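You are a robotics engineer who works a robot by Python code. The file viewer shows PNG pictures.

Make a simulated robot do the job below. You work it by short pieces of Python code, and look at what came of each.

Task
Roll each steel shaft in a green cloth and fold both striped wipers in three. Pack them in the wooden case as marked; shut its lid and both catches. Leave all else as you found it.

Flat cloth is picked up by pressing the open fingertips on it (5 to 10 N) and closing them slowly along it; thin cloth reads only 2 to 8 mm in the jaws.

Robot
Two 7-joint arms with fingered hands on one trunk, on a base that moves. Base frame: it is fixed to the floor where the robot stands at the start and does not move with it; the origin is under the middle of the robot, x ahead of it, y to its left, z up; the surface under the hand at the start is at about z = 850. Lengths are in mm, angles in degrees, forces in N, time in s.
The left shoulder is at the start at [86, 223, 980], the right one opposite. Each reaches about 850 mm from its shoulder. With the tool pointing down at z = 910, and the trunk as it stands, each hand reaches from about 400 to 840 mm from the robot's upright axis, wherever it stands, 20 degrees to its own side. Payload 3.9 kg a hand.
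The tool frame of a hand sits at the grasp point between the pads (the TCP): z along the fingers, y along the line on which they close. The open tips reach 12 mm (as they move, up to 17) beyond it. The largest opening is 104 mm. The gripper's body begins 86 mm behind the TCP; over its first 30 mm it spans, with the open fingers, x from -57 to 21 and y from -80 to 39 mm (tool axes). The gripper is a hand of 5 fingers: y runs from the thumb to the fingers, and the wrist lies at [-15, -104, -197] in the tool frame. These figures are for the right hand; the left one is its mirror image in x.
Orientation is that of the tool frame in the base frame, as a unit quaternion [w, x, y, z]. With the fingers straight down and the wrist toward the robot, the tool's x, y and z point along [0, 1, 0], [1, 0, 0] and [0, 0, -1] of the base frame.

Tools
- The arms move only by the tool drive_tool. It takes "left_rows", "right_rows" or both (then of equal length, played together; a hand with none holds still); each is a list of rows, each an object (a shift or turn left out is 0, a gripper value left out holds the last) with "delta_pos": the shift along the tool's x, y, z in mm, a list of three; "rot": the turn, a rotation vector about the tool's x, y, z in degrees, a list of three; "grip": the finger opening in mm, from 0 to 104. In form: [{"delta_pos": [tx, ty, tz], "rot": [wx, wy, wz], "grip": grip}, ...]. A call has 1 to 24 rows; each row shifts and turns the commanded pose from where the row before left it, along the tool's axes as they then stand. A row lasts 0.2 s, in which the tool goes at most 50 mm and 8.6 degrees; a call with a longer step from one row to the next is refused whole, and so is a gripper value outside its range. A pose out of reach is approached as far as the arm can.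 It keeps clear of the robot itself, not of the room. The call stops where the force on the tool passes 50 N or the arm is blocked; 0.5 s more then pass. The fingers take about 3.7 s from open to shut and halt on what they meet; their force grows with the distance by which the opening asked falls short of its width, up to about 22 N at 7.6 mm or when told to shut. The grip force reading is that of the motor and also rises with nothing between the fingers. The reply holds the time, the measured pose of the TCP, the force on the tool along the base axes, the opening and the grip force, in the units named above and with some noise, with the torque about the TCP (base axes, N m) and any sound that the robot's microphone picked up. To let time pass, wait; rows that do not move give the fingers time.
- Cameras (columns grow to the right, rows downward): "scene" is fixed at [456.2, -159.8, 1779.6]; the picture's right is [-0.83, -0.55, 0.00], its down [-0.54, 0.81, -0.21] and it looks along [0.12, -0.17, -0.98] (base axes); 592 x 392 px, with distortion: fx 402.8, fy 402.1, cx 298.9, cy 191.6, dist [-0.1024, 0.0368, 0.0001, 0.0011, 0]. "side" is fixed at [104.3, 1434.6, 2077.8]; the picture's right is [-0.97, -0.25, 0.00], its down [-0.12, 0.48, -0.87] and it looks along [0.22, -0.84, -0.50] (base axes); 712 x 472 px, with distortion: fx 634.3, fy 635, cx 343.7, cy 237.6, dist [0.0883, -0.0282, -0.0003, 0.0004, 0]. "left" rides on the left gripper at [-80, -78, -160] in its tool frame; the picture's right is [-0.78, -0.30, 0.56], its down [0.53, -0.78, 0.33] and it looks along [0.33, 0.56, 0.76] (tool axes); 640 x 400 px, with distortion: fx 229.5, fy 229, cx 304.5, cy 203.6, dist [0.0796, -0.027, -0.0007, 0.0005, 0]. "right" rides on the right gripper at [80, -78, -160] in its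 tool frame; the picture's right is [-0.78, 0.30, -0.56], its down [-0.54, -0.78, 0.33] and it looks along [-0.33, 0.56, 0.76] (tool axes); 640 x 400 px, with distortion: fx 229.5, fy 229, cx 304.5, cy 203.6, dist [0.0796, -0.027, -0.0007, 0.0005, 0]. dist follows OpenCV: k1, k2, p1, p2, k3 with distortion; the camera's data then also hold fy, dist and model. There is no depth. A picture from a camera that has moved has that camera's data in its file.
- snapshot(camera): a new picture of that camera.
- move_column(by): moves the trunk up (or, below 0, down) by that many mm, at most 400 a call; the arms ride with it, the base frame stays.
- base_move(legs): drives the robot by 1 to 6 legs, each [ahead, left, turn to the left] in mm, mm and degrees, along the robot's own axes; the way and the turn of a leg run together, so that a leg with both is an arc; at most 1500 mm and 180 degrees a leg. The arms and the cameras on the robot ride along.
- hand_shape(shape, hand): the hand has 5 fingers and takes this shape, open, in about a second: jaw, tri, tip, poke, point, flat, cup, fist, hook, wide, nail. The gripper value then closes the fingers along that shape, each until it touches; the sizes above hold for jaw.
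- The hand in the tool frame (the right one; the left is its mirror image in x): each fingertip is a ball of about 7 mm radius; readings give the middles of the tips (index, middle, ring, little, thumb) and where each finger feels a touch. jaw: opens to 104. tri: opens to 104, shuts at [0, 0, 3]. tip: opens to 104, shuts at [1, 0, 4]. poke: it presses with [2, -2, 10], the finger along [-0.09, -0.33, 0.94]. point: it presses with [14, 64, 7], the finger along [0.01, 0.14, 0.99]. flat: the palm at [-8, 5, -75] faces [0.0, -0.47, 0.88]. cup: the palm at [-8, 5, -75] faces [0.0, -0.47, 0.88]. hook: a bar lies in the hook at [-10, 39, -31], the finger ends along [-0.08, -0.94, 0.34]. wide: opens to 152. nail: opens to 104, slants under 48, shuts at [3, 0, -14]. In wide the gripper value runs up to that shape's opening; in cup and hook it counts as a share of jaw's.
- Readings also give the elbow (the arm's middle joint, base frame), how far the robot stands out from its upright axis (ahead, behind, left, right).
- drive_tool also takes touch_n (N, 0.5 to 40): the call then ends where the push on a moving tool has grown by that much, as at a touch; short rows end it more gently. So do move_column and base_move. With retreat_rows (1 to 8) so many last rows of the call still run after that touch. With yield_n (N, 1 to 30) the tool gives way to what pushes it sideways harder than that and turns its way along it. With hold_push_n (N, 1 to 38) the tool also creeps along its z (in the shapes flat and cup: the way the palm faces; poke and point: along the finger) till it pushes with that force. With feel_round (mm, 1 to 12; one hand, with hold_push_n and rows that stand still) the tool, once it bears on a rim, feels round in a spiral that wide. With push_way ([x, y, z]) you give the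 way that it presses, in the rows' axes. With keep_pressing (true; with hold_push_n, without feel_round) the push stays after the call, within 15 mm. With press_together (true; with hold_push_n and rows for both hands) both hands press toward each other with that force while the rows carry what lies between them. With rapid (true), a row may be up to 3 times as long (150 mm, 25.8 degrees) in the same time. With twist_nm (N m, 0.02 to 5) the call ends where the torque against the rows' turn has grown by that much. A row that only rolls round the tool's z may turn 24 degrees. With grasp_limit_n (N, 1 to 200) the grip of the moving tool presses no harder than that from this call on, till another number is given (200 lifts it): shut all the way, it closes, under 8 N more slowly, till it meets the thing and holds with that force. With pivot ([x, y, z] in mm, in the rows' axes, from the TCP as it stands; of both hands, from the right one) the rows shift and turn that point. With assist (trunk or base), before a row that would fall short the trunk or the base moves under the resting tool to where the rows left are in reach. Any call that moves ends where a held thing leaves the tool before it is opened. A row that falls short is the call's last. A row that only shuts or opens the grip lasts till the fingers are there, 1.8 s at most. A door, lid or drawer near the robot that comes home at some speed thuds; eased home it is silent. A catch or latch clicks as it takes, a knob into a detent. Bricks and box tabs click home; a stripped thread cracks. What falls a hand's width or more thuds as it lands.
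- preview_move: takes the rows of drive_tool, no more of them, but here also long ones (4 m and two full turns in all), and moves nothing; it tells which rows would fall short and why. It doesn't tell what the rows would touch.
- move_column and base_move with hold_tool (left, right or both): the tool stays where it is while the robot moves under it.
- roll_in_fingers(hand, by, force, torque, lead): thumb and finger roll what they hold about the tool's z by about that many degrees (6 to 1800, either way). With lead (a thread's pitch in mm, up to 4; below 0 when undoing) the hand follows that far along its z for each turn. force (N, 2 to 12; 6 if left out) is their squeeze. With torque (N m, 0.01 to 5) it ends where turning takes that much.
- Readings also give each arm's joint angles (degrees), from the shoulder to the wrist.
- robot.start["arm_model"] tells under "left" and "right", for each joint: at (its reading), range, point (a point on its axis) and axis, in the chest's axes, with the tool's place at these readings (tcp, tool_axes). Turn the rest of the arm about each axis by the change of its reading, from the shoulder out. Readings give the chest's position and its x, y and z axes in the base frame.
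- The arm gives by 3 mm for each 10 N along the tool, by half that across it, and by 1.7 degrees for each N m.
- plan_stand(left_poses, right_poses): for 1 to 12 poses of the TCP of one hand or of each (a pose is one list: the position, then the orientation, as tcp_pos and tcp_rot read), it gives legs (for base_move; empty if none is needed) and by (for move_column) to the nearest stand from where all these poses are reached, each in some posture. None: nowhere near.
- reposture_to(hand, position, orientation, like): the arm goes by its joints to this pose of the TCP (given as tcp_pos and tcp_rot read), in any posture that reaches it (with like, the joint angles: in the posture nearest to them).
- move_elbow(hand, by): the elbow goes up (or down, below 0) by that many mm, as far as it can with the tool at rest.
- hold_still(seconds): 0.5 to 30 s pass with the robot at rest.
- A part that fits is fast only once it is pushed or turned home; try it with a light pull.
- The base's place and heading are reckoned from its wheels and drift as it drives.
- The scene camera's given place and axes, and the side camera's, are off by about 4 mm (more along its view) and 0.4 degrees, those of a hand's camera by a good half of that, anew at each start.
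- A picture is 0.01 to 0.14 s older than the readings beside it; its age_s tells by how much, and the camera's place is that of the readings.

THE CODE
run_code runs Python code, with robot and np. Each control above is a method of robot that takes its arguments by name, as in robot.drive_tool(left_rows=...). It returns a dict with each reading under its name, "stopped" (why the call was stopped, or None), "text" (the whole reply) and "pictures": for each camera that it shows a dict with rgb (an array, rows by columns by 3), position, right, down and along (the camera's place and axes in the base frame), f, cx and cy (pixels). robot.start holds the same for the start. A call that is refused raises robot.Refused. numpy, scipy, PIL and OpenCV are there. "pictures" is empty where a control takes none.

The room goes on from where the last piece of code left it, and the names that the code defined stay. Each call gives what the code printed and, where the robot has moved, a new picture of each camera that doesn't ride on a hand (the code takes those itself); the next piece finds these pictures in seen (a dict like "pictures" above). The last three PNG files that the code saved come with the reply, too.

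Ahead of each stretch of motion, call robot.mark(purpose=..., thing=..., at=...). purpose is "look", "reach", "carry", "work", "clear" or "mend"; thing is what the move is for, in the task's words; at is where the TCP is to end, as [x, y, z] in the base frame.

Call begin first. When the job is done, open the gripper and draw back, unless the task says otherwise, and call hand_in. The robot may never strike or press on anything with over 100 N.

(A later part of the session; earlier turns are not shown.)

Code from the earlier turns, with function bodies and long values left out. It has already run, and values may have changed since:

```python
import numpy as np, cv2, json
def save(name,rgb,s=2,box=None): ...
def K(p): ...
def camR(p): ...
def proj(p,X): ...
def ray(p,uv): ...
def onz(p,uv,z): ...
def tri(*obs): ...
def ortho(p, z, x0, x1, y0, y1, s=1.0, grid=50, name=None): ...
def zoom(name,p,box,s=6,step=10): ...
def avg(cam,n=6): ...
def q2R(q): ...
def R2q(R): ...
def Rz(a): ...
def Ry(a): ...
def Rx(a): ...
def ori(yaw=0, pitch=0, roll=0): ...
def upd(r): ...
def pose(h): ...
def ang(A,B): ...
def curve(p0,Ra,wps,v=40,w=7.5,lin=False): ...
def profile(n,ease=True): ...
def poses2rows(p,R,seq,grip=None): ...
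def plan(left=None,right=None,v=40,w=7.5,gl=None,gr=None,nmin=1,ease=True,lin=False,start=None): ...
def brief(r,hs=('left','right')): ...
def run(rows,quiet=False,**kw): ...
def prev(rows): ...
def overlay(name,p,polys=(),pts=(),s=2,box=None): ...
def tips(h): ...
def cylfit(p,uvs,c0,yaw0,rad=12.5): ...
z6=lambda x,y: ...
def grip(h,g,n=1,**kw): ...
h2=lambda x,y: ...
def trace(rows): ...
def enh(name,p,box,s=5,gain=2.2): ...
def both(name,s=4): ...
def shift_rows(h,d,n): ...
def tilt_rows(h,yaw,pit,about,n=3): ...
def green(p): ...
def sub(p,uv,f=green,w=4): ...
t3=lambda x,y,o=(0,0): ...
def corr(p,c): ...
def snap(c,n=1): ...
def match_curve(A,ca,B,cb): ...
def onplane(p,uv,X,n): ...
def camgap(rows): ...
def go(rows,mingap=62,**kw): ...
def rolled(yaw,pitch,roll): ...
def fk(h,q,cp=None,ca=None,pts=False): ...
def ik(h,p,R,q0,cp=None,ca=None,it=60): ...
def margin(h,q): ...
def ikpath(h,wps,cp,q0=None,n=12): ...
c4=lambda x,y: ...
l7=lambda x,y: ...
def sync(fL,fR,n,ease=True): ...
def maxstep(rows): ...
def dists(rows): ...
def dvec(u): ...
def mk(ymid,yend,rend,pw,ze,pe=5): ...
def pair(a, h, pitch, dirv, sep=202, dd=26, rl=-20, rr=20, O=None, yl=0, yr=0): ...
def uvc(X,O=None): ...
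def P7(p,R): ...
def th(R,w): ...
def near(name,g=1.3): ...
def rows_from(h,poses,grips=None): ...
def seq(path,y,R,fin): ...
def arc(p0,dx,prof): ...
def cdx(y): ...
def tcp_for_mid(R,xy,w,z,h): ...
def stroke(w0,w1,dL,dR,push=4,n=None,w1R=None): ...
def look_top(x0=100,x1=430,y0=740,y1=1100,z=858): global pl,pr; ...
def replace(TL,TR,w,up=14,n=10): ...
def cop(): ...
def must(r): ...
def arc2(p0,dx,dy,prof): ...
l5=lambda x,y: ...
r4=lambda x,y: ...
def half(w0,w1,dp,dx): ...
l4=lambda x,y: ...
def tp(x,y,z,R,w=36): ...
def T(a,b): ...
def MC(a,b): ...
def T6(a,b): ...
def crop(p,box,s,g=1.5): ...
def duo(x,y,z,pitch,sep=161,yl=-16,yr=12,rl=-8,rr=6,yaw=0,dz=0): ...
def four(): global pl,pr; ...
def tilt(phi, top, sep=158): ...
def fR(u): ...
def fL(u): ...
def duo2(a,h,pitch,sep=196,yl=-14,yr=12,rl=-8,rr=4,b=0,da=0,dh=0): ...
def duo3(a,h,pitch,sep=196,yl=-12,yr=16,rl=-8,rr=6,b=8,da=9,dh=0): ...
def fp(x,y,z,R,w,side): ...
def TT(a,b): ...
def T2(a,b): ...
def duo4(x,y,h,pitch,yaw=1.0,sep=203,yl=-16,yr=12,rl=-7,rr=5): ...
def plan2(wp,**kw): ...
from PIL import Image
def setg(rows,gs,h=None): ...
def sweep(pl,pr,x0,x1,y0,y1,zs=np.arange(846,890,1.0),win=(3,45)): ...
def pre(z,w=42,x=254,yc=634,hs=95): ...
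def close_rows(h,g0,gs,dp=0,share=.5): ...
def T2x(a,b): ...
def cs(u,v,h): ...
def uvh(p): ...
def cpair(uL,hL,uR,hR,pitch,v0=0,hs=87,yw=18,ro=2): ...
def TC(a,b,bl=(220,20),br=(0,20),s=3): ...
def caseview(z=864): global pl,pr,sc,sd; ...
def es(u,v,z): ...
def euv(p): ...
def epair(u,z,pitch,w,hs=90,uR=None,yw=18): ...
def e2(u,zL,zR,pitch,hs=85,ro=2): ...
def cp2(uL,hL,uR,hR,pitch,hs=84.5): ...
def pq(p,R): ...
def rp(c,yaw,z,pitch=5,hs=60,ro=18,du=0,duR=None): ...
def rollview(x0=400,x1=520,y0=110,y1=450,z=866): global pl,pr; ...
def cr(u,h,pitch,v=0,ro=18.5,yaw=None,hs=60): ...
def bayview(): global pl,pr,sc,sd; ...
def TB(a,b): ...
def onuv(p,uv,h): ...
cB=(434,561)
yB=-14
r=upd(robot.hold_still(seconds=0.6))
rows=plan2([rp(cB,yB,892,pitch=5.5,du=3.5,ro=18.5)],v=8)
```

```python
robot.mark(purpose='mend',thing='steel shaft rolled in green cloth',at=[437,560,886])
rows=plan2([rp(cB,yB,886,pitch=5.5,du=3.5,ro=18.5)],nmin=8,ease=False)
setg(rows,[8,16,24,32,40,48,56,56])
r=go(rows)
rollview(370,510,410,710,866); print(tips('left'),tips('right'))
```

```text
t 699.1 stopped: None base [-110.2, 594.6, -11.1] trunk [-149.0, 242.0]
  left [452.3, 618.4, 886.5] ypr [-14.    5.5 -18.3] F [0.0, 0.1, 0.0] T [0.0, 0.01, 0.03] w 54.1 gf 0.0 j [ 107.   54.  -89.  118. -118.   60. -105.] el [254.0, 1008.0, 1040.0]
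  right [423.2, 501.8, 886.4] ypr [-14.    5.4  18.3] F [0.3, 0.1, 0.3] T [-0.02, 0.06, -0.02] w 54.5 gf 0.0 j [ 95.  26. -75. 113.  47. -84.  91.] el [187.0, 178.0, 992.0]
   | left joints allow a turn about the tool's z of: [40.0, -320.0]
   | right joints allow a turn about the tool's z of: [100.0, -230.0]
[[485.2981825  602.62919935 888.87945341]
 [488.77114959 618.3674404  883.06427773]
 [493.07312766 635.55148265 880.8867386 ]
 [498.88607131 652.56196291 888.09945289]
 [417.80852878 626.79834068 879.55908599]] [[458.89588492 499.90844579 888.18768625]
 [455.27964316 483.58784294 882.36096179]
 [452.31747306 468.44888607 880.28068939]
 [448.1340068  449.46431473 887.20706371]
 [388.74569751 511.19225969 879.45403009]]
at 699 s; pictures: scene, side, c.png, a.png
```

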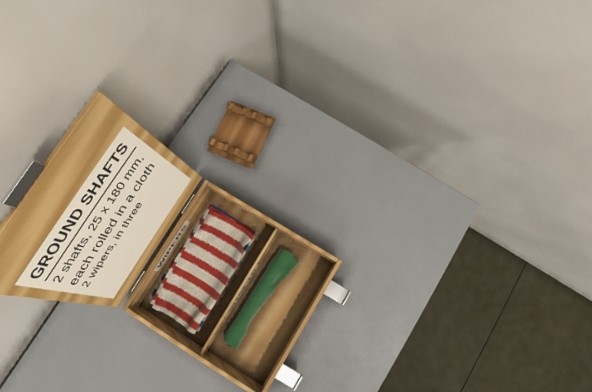

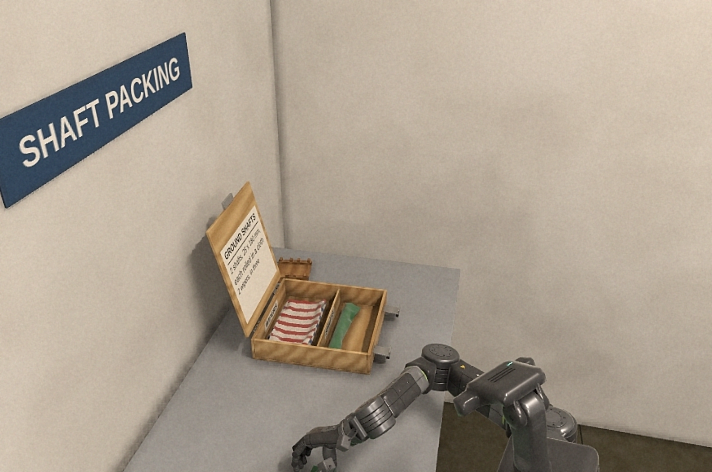

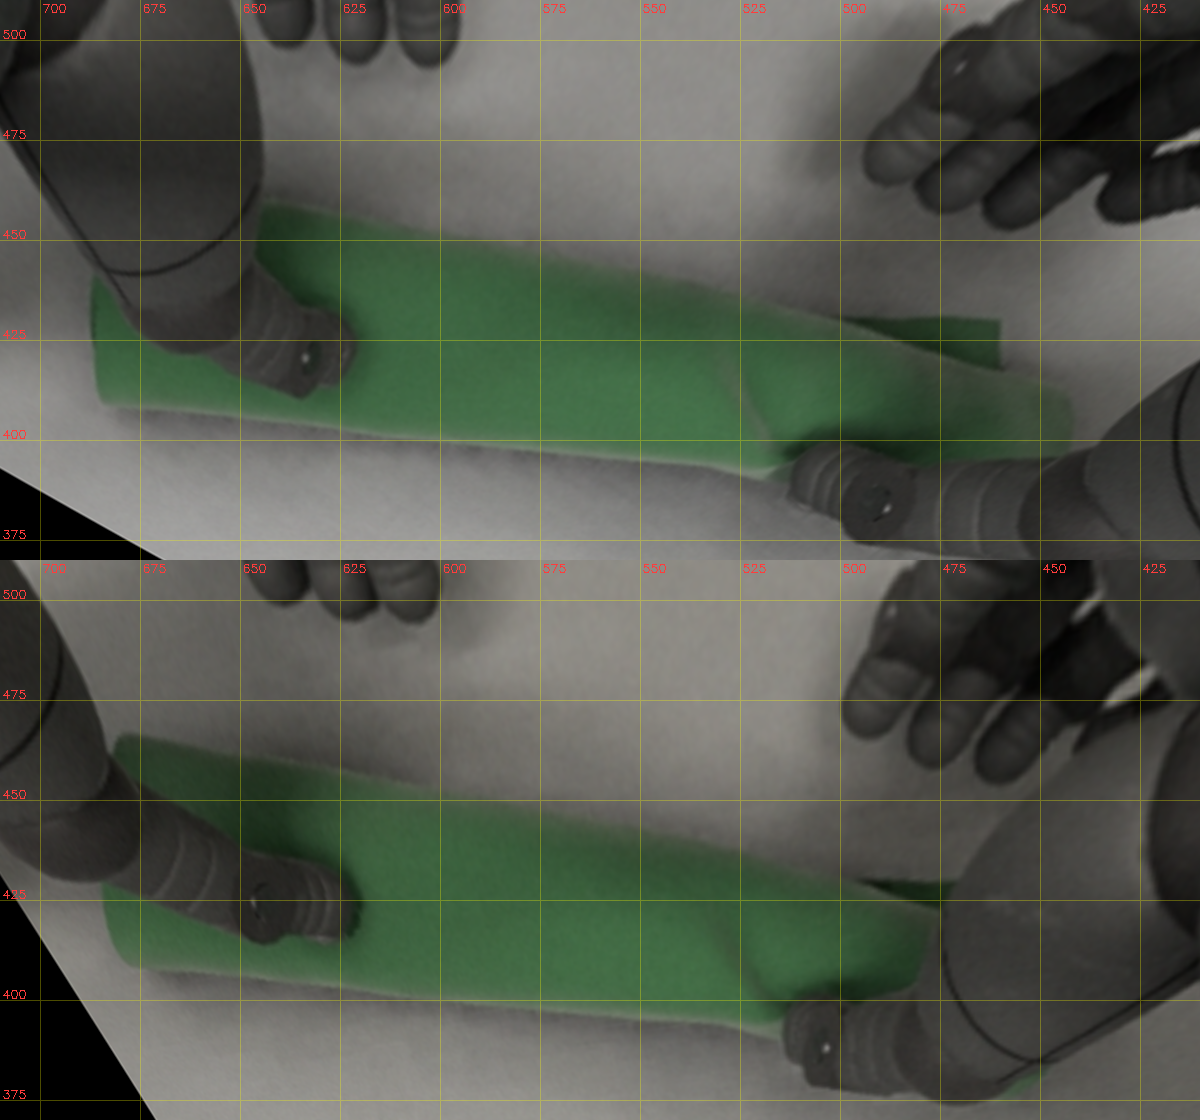

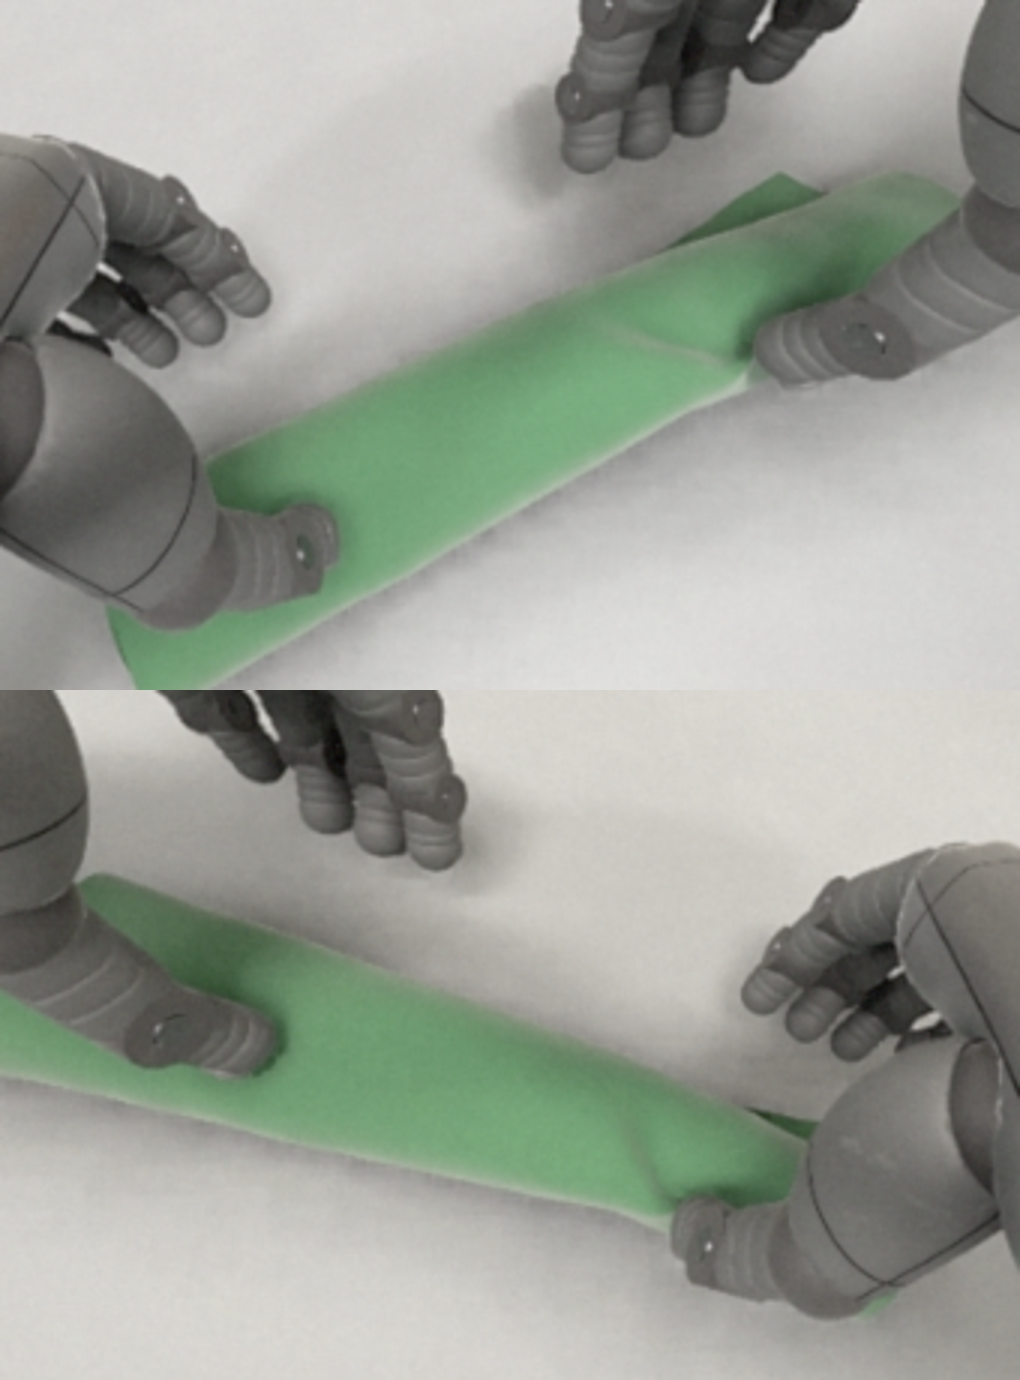

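```python
import linecache
ks=sorted([k for k in linecache.cache if k.startswith('code')],key=lambda s:int(s[4:]))
print(len(ks),ks[:3],ks[-3:])
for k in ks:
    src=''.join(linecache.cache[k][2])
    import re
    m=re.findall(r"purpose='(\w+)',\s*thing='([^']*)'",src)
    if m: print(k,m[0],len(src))
```

```text
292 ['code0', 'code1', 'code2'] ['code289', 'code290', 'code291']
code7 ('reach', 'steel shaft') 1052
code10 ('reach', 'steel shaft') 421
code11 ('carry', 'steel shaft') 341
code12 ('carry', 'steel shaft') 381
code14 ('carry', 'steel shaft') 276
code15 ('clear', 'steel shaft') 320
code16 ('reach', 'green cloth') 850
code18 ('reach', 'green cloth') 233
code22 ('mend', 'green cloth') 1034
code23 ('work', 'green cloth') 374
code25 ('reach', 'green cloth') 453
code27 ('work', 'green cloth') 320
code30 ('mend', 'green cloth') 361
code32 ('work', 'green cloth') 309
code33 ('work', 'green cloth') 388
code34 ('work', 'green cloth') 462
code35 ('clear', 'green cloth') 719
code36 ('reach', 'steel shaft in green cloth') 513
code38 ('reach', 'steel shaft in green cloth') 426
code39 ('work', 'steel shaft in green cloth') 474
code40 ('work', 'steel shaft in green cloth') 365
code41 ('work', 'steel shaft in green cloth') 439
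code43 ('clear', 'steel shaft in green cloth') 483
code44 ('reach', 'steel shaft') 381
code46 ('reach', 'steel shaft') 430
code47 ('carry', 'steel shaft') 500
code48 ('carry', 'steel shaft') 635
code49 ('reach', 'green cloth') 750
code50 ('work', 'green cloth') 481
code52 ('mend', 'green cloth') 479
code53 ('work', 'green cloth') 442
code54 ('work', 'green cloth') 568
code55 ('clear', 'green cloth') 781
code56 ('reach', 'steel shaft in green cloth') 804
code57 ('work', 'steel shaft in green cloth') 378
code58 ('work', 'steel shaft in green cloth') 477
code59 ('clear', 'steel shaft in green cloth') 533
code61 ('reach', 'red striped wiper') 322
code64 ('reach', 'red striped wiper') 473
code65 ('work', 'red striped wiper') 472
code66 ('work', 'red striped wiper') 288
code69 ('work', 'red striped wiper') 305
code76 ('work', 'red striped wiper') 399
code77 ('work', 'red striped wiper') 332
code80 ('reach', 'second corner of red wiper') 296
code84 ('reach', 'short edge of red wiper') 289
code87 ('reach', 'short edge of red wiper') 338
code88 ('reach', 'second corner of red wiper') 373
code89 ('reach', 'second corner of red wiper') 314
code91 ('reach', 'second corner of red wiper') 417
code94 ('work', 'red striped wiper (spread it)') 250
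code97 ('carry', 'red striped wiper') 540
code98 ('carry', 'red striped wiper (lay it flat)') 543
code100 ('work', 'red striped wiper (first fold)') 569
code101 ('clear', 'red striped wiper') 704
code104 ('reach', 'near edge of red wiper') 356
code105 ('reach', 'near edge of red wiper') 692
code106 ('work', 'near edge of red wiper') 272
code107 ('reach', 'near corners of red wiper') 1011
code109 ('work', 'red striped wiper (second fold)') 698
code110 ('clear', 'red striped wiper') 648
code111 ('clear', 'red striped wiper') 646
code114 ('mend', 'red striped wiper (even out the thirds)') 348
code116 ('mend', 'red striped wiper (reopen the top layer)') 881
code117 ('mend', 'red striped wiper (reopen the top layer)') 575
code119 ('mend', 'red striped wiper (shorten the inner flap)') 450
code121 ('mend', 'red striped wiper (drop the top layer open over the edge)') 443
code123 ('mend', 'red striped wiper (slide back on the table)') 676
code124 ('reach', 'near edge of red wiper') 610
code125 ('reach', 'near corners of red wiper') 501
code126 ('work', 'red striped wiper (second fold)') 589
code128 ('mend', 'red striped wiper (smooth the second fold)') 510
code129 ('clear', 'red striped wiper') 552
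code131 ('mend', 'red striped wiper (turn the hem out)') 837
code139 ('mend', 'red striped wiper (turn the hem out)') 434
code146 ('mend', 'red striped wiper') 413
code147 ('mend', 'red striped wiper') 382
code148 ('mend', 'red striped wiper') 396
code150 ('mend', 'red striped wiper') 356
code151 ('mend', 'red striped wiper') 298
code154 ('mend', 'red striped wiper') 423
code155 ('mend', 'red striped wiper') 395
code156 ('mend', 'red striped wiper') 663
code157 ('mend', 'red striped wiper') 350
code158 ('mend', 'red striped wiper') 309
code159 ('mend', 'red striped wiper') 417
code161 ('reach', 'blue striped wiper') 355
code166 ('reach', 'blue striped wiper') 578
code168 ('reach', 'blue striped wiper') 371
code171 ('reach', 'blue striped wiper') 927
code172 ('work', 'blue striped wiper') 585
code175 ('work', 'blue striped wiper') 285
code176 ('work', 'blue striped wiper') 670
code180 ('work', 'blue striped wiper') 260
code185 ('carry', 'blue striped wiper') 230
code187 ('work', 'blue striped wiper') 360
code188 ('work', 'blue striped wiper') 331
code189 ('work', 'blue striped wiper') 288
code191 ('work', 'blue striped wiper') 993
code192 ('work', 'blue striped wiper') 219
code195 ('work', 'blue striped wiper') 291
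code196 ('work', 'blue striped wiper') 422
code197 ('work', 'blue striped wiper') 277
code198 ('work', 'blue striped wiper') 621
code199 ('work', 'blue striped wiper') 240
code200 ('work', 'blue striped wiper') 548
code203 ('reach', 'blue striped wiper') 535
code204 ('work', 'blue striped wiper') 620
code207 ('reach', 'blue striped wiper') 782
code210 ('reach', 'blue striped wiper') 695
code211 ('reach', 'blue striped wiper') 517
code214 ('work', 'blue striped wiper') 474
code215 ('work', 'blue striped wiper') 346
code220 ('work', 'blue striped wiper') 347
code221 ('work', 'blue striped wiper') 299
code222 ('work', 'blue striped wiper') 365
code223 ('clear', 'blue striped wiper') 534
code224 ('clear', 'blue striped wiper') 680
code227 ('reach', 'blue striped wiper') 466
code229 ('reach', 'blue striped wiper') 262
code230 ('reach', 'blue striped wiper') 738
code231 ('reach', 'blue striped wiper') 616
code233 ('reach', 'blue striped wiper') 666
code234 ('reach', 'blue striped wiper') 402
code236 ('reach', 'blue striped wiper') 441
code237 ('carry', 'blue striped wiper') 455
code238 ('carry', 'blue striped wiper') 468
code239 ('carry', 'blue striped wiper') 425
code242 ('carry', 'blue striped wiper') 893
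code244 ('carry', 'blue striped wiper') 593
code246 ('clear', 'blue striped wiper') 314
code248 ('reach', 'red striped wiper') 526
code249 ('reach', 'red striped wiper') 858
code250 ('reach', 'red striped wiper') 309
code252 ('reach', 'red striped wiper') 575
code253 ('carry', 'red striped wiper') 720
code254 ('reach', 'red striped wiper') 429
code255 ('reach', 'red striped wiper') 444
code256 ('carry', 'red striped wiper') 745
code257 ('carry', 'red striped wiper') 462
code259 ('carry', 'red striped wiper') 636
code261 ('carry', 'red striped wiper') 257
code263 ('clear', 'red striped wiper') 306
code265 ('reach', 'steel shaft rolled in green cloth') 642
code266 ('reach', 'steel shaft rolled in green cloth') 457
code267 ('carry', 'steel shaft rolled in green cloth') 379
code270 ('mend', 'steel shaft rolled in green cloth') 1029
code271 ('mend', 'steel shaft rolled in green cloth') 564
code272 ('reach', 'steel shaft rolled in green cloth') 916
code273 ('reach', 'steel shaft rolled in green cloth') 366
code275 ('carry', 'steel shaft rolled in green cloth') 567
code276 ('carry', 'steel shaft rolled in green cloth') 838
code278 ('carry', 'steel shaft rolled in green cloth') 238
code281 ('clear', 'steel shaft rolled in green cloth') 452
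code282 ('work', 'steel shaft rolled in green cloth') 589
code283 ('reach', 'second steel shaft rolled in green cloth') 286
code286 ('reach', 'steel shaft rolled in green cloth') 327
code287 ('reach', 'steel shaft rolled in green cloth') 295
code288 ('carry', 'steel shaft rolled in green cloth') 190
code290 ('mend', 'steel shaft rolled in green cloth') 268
at 699 s; pictures: none, as the robot has not moved
```

```python
robot.mark(purpose='mend',thing='steel shaft rolled in green cloth (roll it tight again)',at=[377,578,835])
pL,RL=pose('left'); pR,RR=pose('right'); RF3=ori(-12,28)
rows=plan(left=[(pL+[2,8,25],RL),([470,690,940],RL),([480,725,950],ori(-18,5,-18.5))],
          right=[(pR+[0,-2,24],RR),([398,535,918],ori(-13,16,10)),([377,578,908],RF3)],v=24,w=5)
print(camgap(rows)); r=must(go(rows))
r=upd(robot.hand_shape(shape='flat',hand='right'))
pl=snap('left',3); pr=snap('right',3)
Image.fromarray(np.vstack([ortho(pl,866,360,520,410,710,4,grid=25),ortho(pr,866,360,520,410,710,4,grid=25)])).save('c.png')
Image.fromarray(np.vstack([crop(pl,(240,60,640,330),3,1.3),crop(pr,(50,60,450,330),3,1.3)])).save('a.png')
print(tips('right').round(1))
```

```text
[71, 75, 78, 88, 105, 125, 149, 166, 174]
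t 701.3 stopped: None base [-110.2, 594.6, -11.1] trunk [-149.0, 242.0]
  left [479.4, 725.6, 949.6] ypr [-17.9   5.1 -18.9] F [-0.1, -0.3, 0.1] T [0.05, 0.01, 0.06] w 54.1 gf 0.0 j [ 111.   67.  -82.  109.  -94.   60. -136.] el [198.0, 1060.0, 1047.0]
  right [377.1, 578.0, 908.7] ypr [-12.1  28.1   0.2] F [0.5, 0.1, -0.1] T [-0.01, 0.01, -0.01] w 54.5 gf 0.2 j [ 110.    3.  -93.  117.   35. -109.  107.] el [236.0, 302.0, 1066.0]
   | left joints allow a turn about the tool's z of: [20.0, -340.0]
   | right joints allow a turn about the tool's z of: [60.0, -270.0]
[[448.3 574.1 968.9]
 [454.6 550.4 968.8]
 [441.7 531.2 971.1]
 [412.3 515.7 969.1]
 [411.3 618.4 974.4]]
at 702 s; pictures: scene, side, c.png, a.png
```

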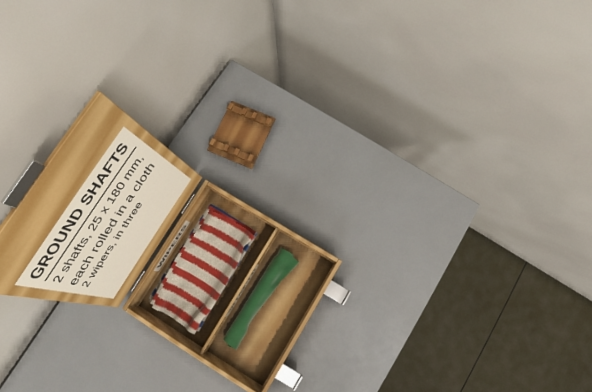

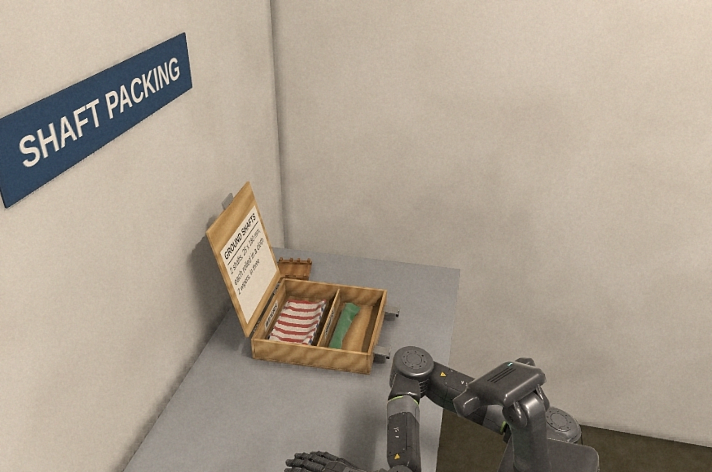

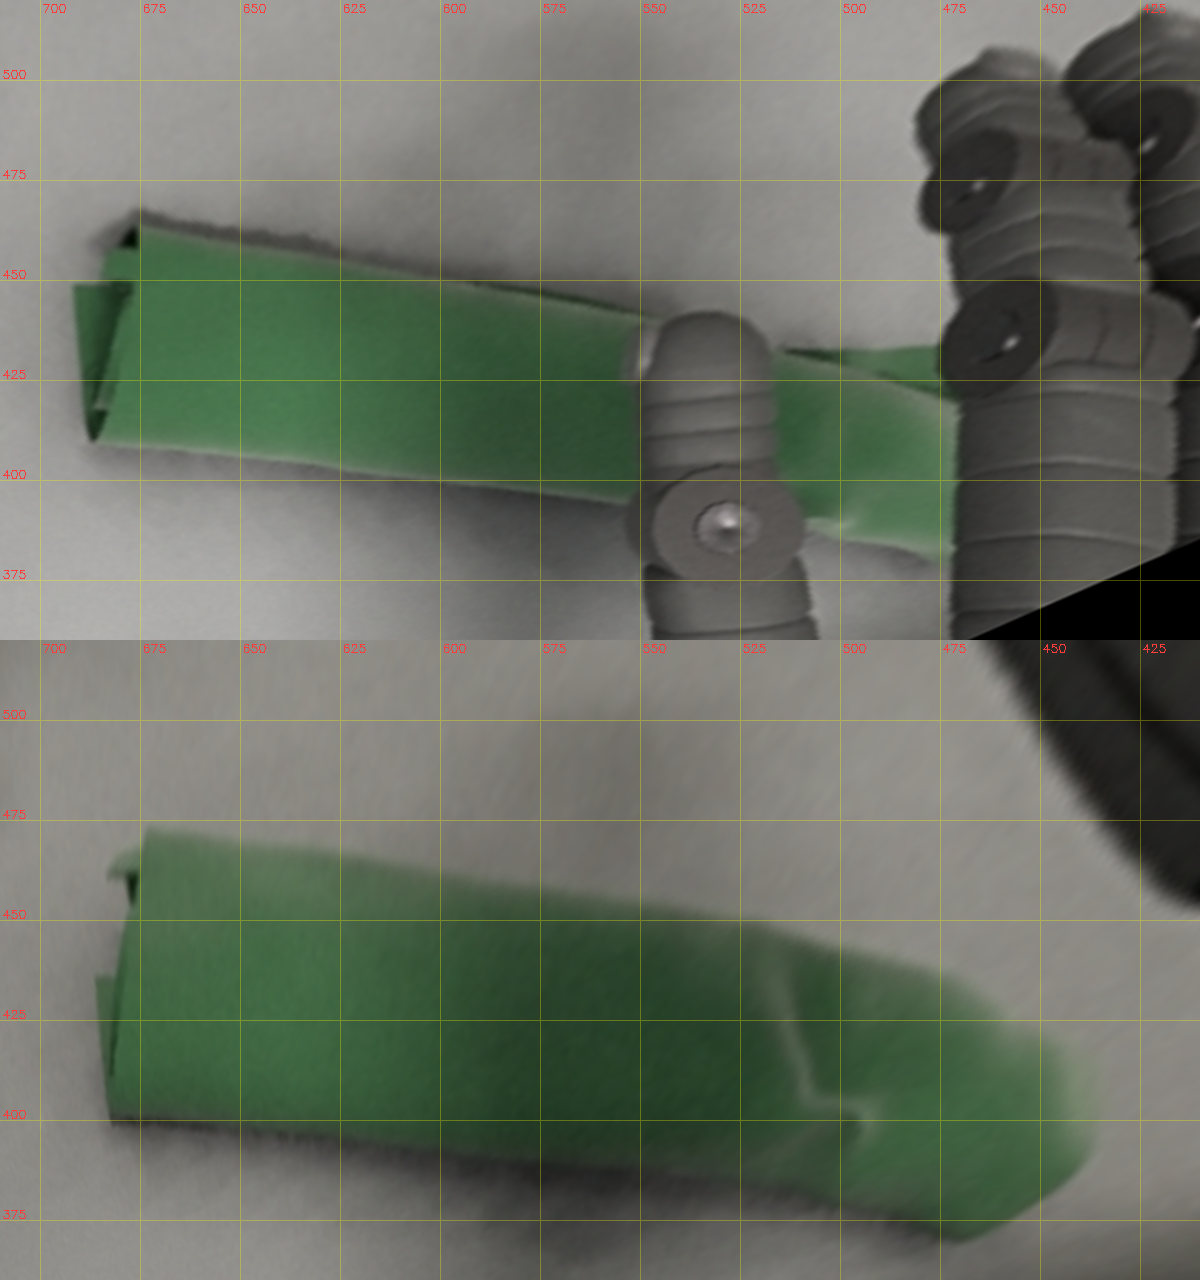

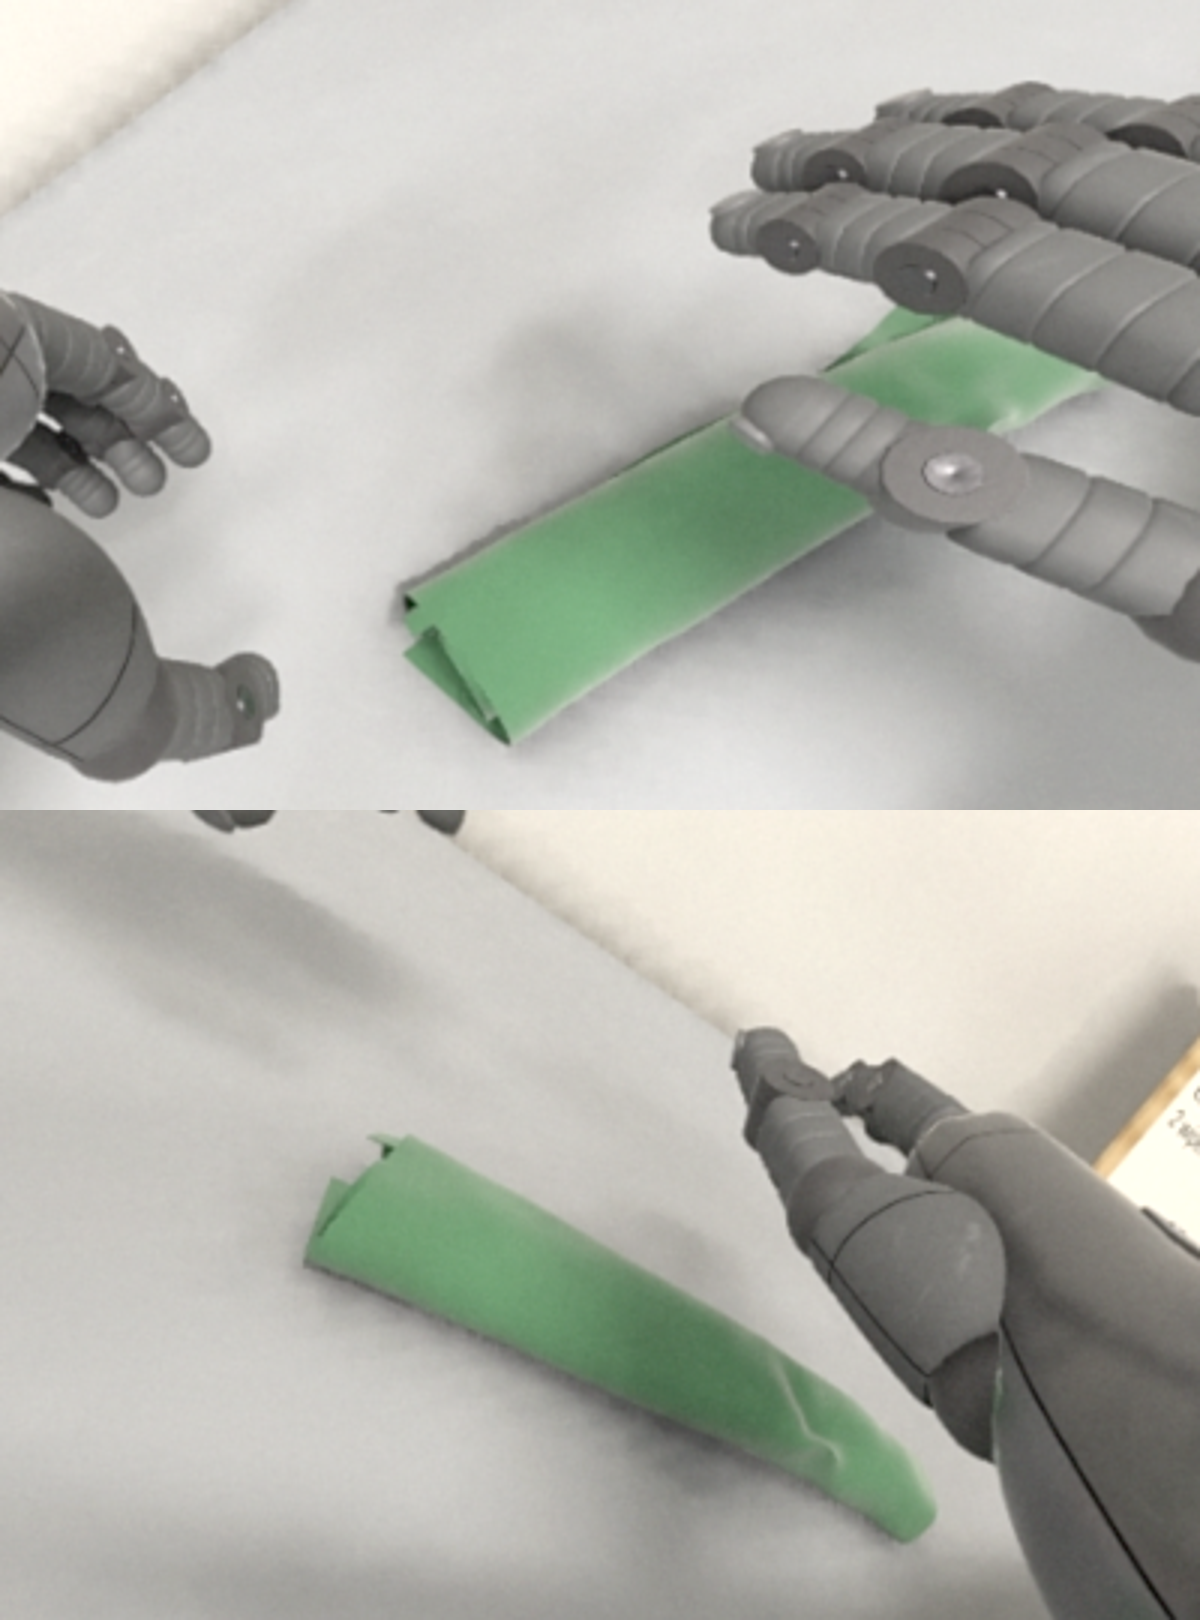

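```python
robot.mark(purpose='mend',thing='steel shaft rolled in green cloth (roll it tight again)',at=[540,552,819])
RF3=ori(-10,28); u=Rz(-10)@np.array([1.,0,0])
r=must(go(plan(right=[([369,586,821],RF3)],v=25)))
r=run({'right_rows':shift_rows('right',[0,0,-3],1)+[{}]*2},hold_push_n=3.5)
r=run({'right_rows':shift_rows('right',4*u,1)+shift_rows('right',112*u+[0,0,1],14)+shift_rows('right',4*u,1)},hold_push_n=3.6)
def two(x0=400,x1=600,y0=400,y1=720,z=866):
    global pl,pr
    pl=snap('left',3); pr=snap('right',3)
    Image.fromarray(ortho(pl,z,x0,x1,y0,y1,3.5,grid=25)).save('c.png')
    Image.fromarray(np.vstack([crop(pl,(240,40,640,310),3,1.3),crop(pr,(50,60,450,330),3,1.3)])).save('a.png')
two()
```

```text
t 703.9 stopped: None base [-110.2, 594.6, -11.1] trunk [-149.0, 242.0]
  right [369.3, 586.3, 820.8] ypr [-10.1  27.9   0. ] F [0.2, 0.1, 0.1] T [0.0, 0.01, -0.01] w 95.9 gf 0.1 j [ 102.    1. -104.  116.   25. -107.  114.] el [241.0, 314.0, 1018.0]
   | right joints allow a turn about the tool's z of: [60.0, -110.0]
t 704.8 stopped: None base [-110.2, 594.6, -11.1] trunk [-149.0, 242.0]
  right [369.8, 586.0, 814.0] ypr [-10.2  28.1  -0.1] F [0.2, 0.2, 0.9] T [-0.08, -0.05, -0.03] w 95.9 gf 0.1 j [ 102.    1. -105.  116.   24. -106.  114.] el [241.0, 315.0, 1013.0]
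   | left_mean force: [-0.14, -0.2, 0.06]
   | right_mean force: [0.26, 0.04, 0.25]
   | right joints allow a turn about the tool's z of: [60.0, -110.0]
t 708.6 stopped: None base [-110.2, 594.6, -11.1] trunk [-149.0, 242.0]
  right [487.3, 565.4, 817.1] ypr [-10.1  27.8   0.1] F [0.2, -0.2, 1.5] T [0.08, -0.06, 0.02] w 95.9 gf 0.1 j [ 101.    4. -103.   97.   22.  -86.  102.] el [237.0, 293.0, 1011.0]
   | right joints allow a turn about the tool's z of: [100.0, -80.0]
at 709 s; pictures: scene, side, c.png, a.png
```

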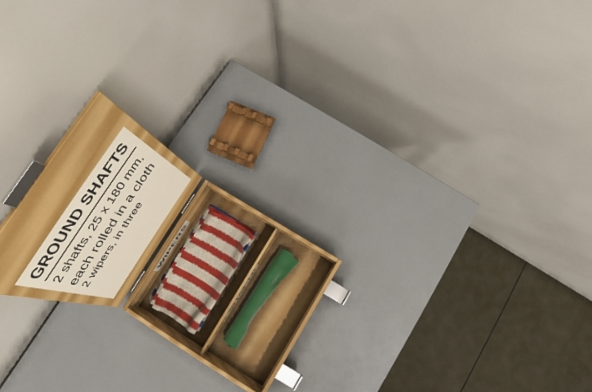

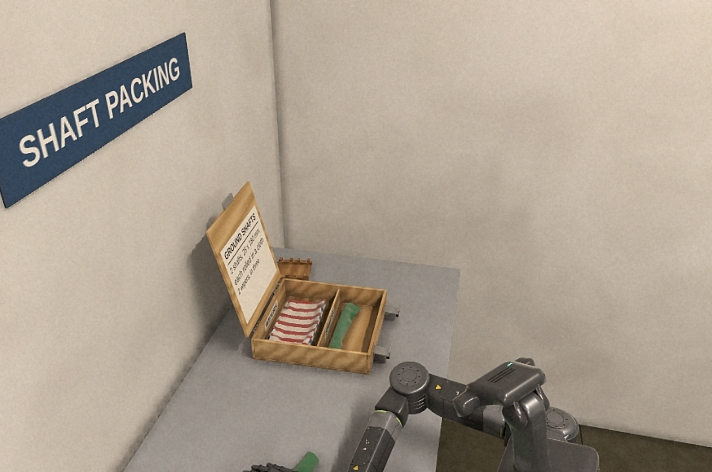

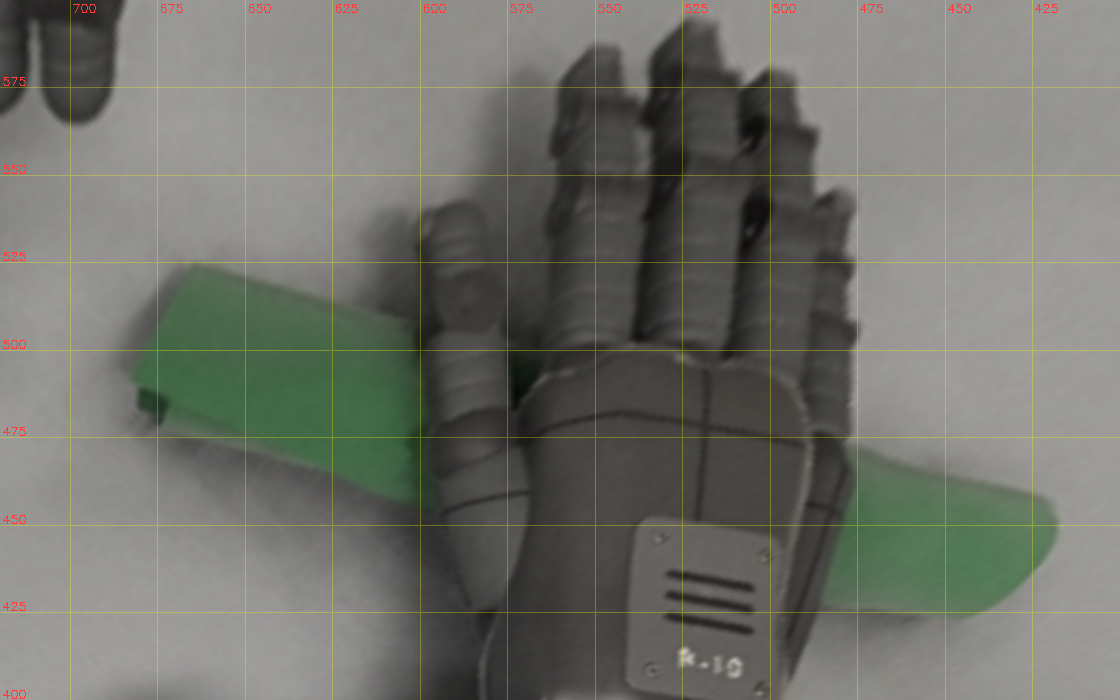

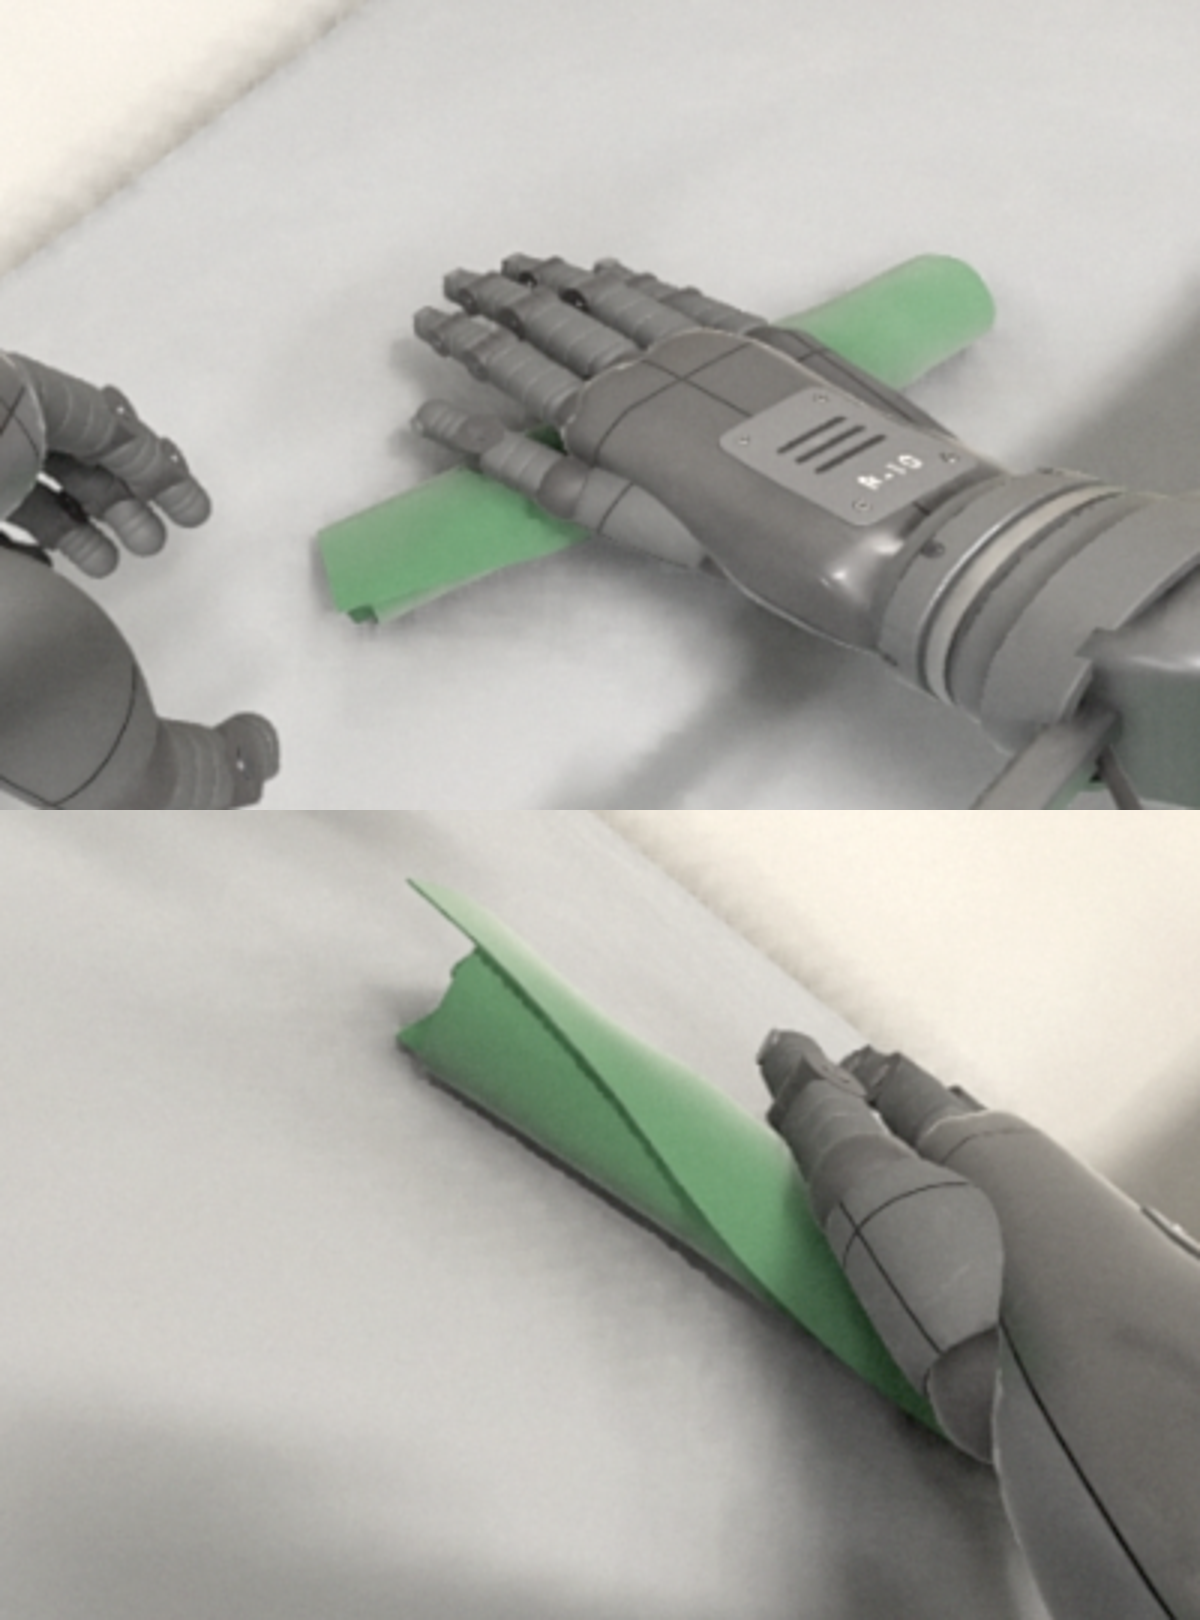

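```python
robot.mark(purpose='mend',thing='steel shaft rolled in green cloth (roll it tight again)',at=[592,535,818])
p0,Rc=pose('right'); RF4=ori(-14,28); u=Rz(-14)@np.array([1.,0,0])
r=must(go(plan(right=[(p0+[0,0,14],Rc),(p0+[-22,4,28],Rc),([428,579,843],RF4),([418,580,832],RF4),([418,580,818],RF4)],v=20)))
two()
```

```text
t 710.6 stopped: None base [-110.2, 594.6, -11.1] trunk [-149.0, 242.0]
  right [418.3, 580.4, 816.5] ypr [-13.7  28.1   0. ] F [0.1, 0.1, 0.6] T [0.0, 0.08, -0.01] w 95.9 gf 0.0 j [ 100.    1. -103.  107.   23. -102.  109.] el [241.0, 312.0, 1007.0]
   | right joints allow a turn about the tool's z of: [70.0, -100.0]
at 711 s; pictures: scene, side, c.png, a.png
```

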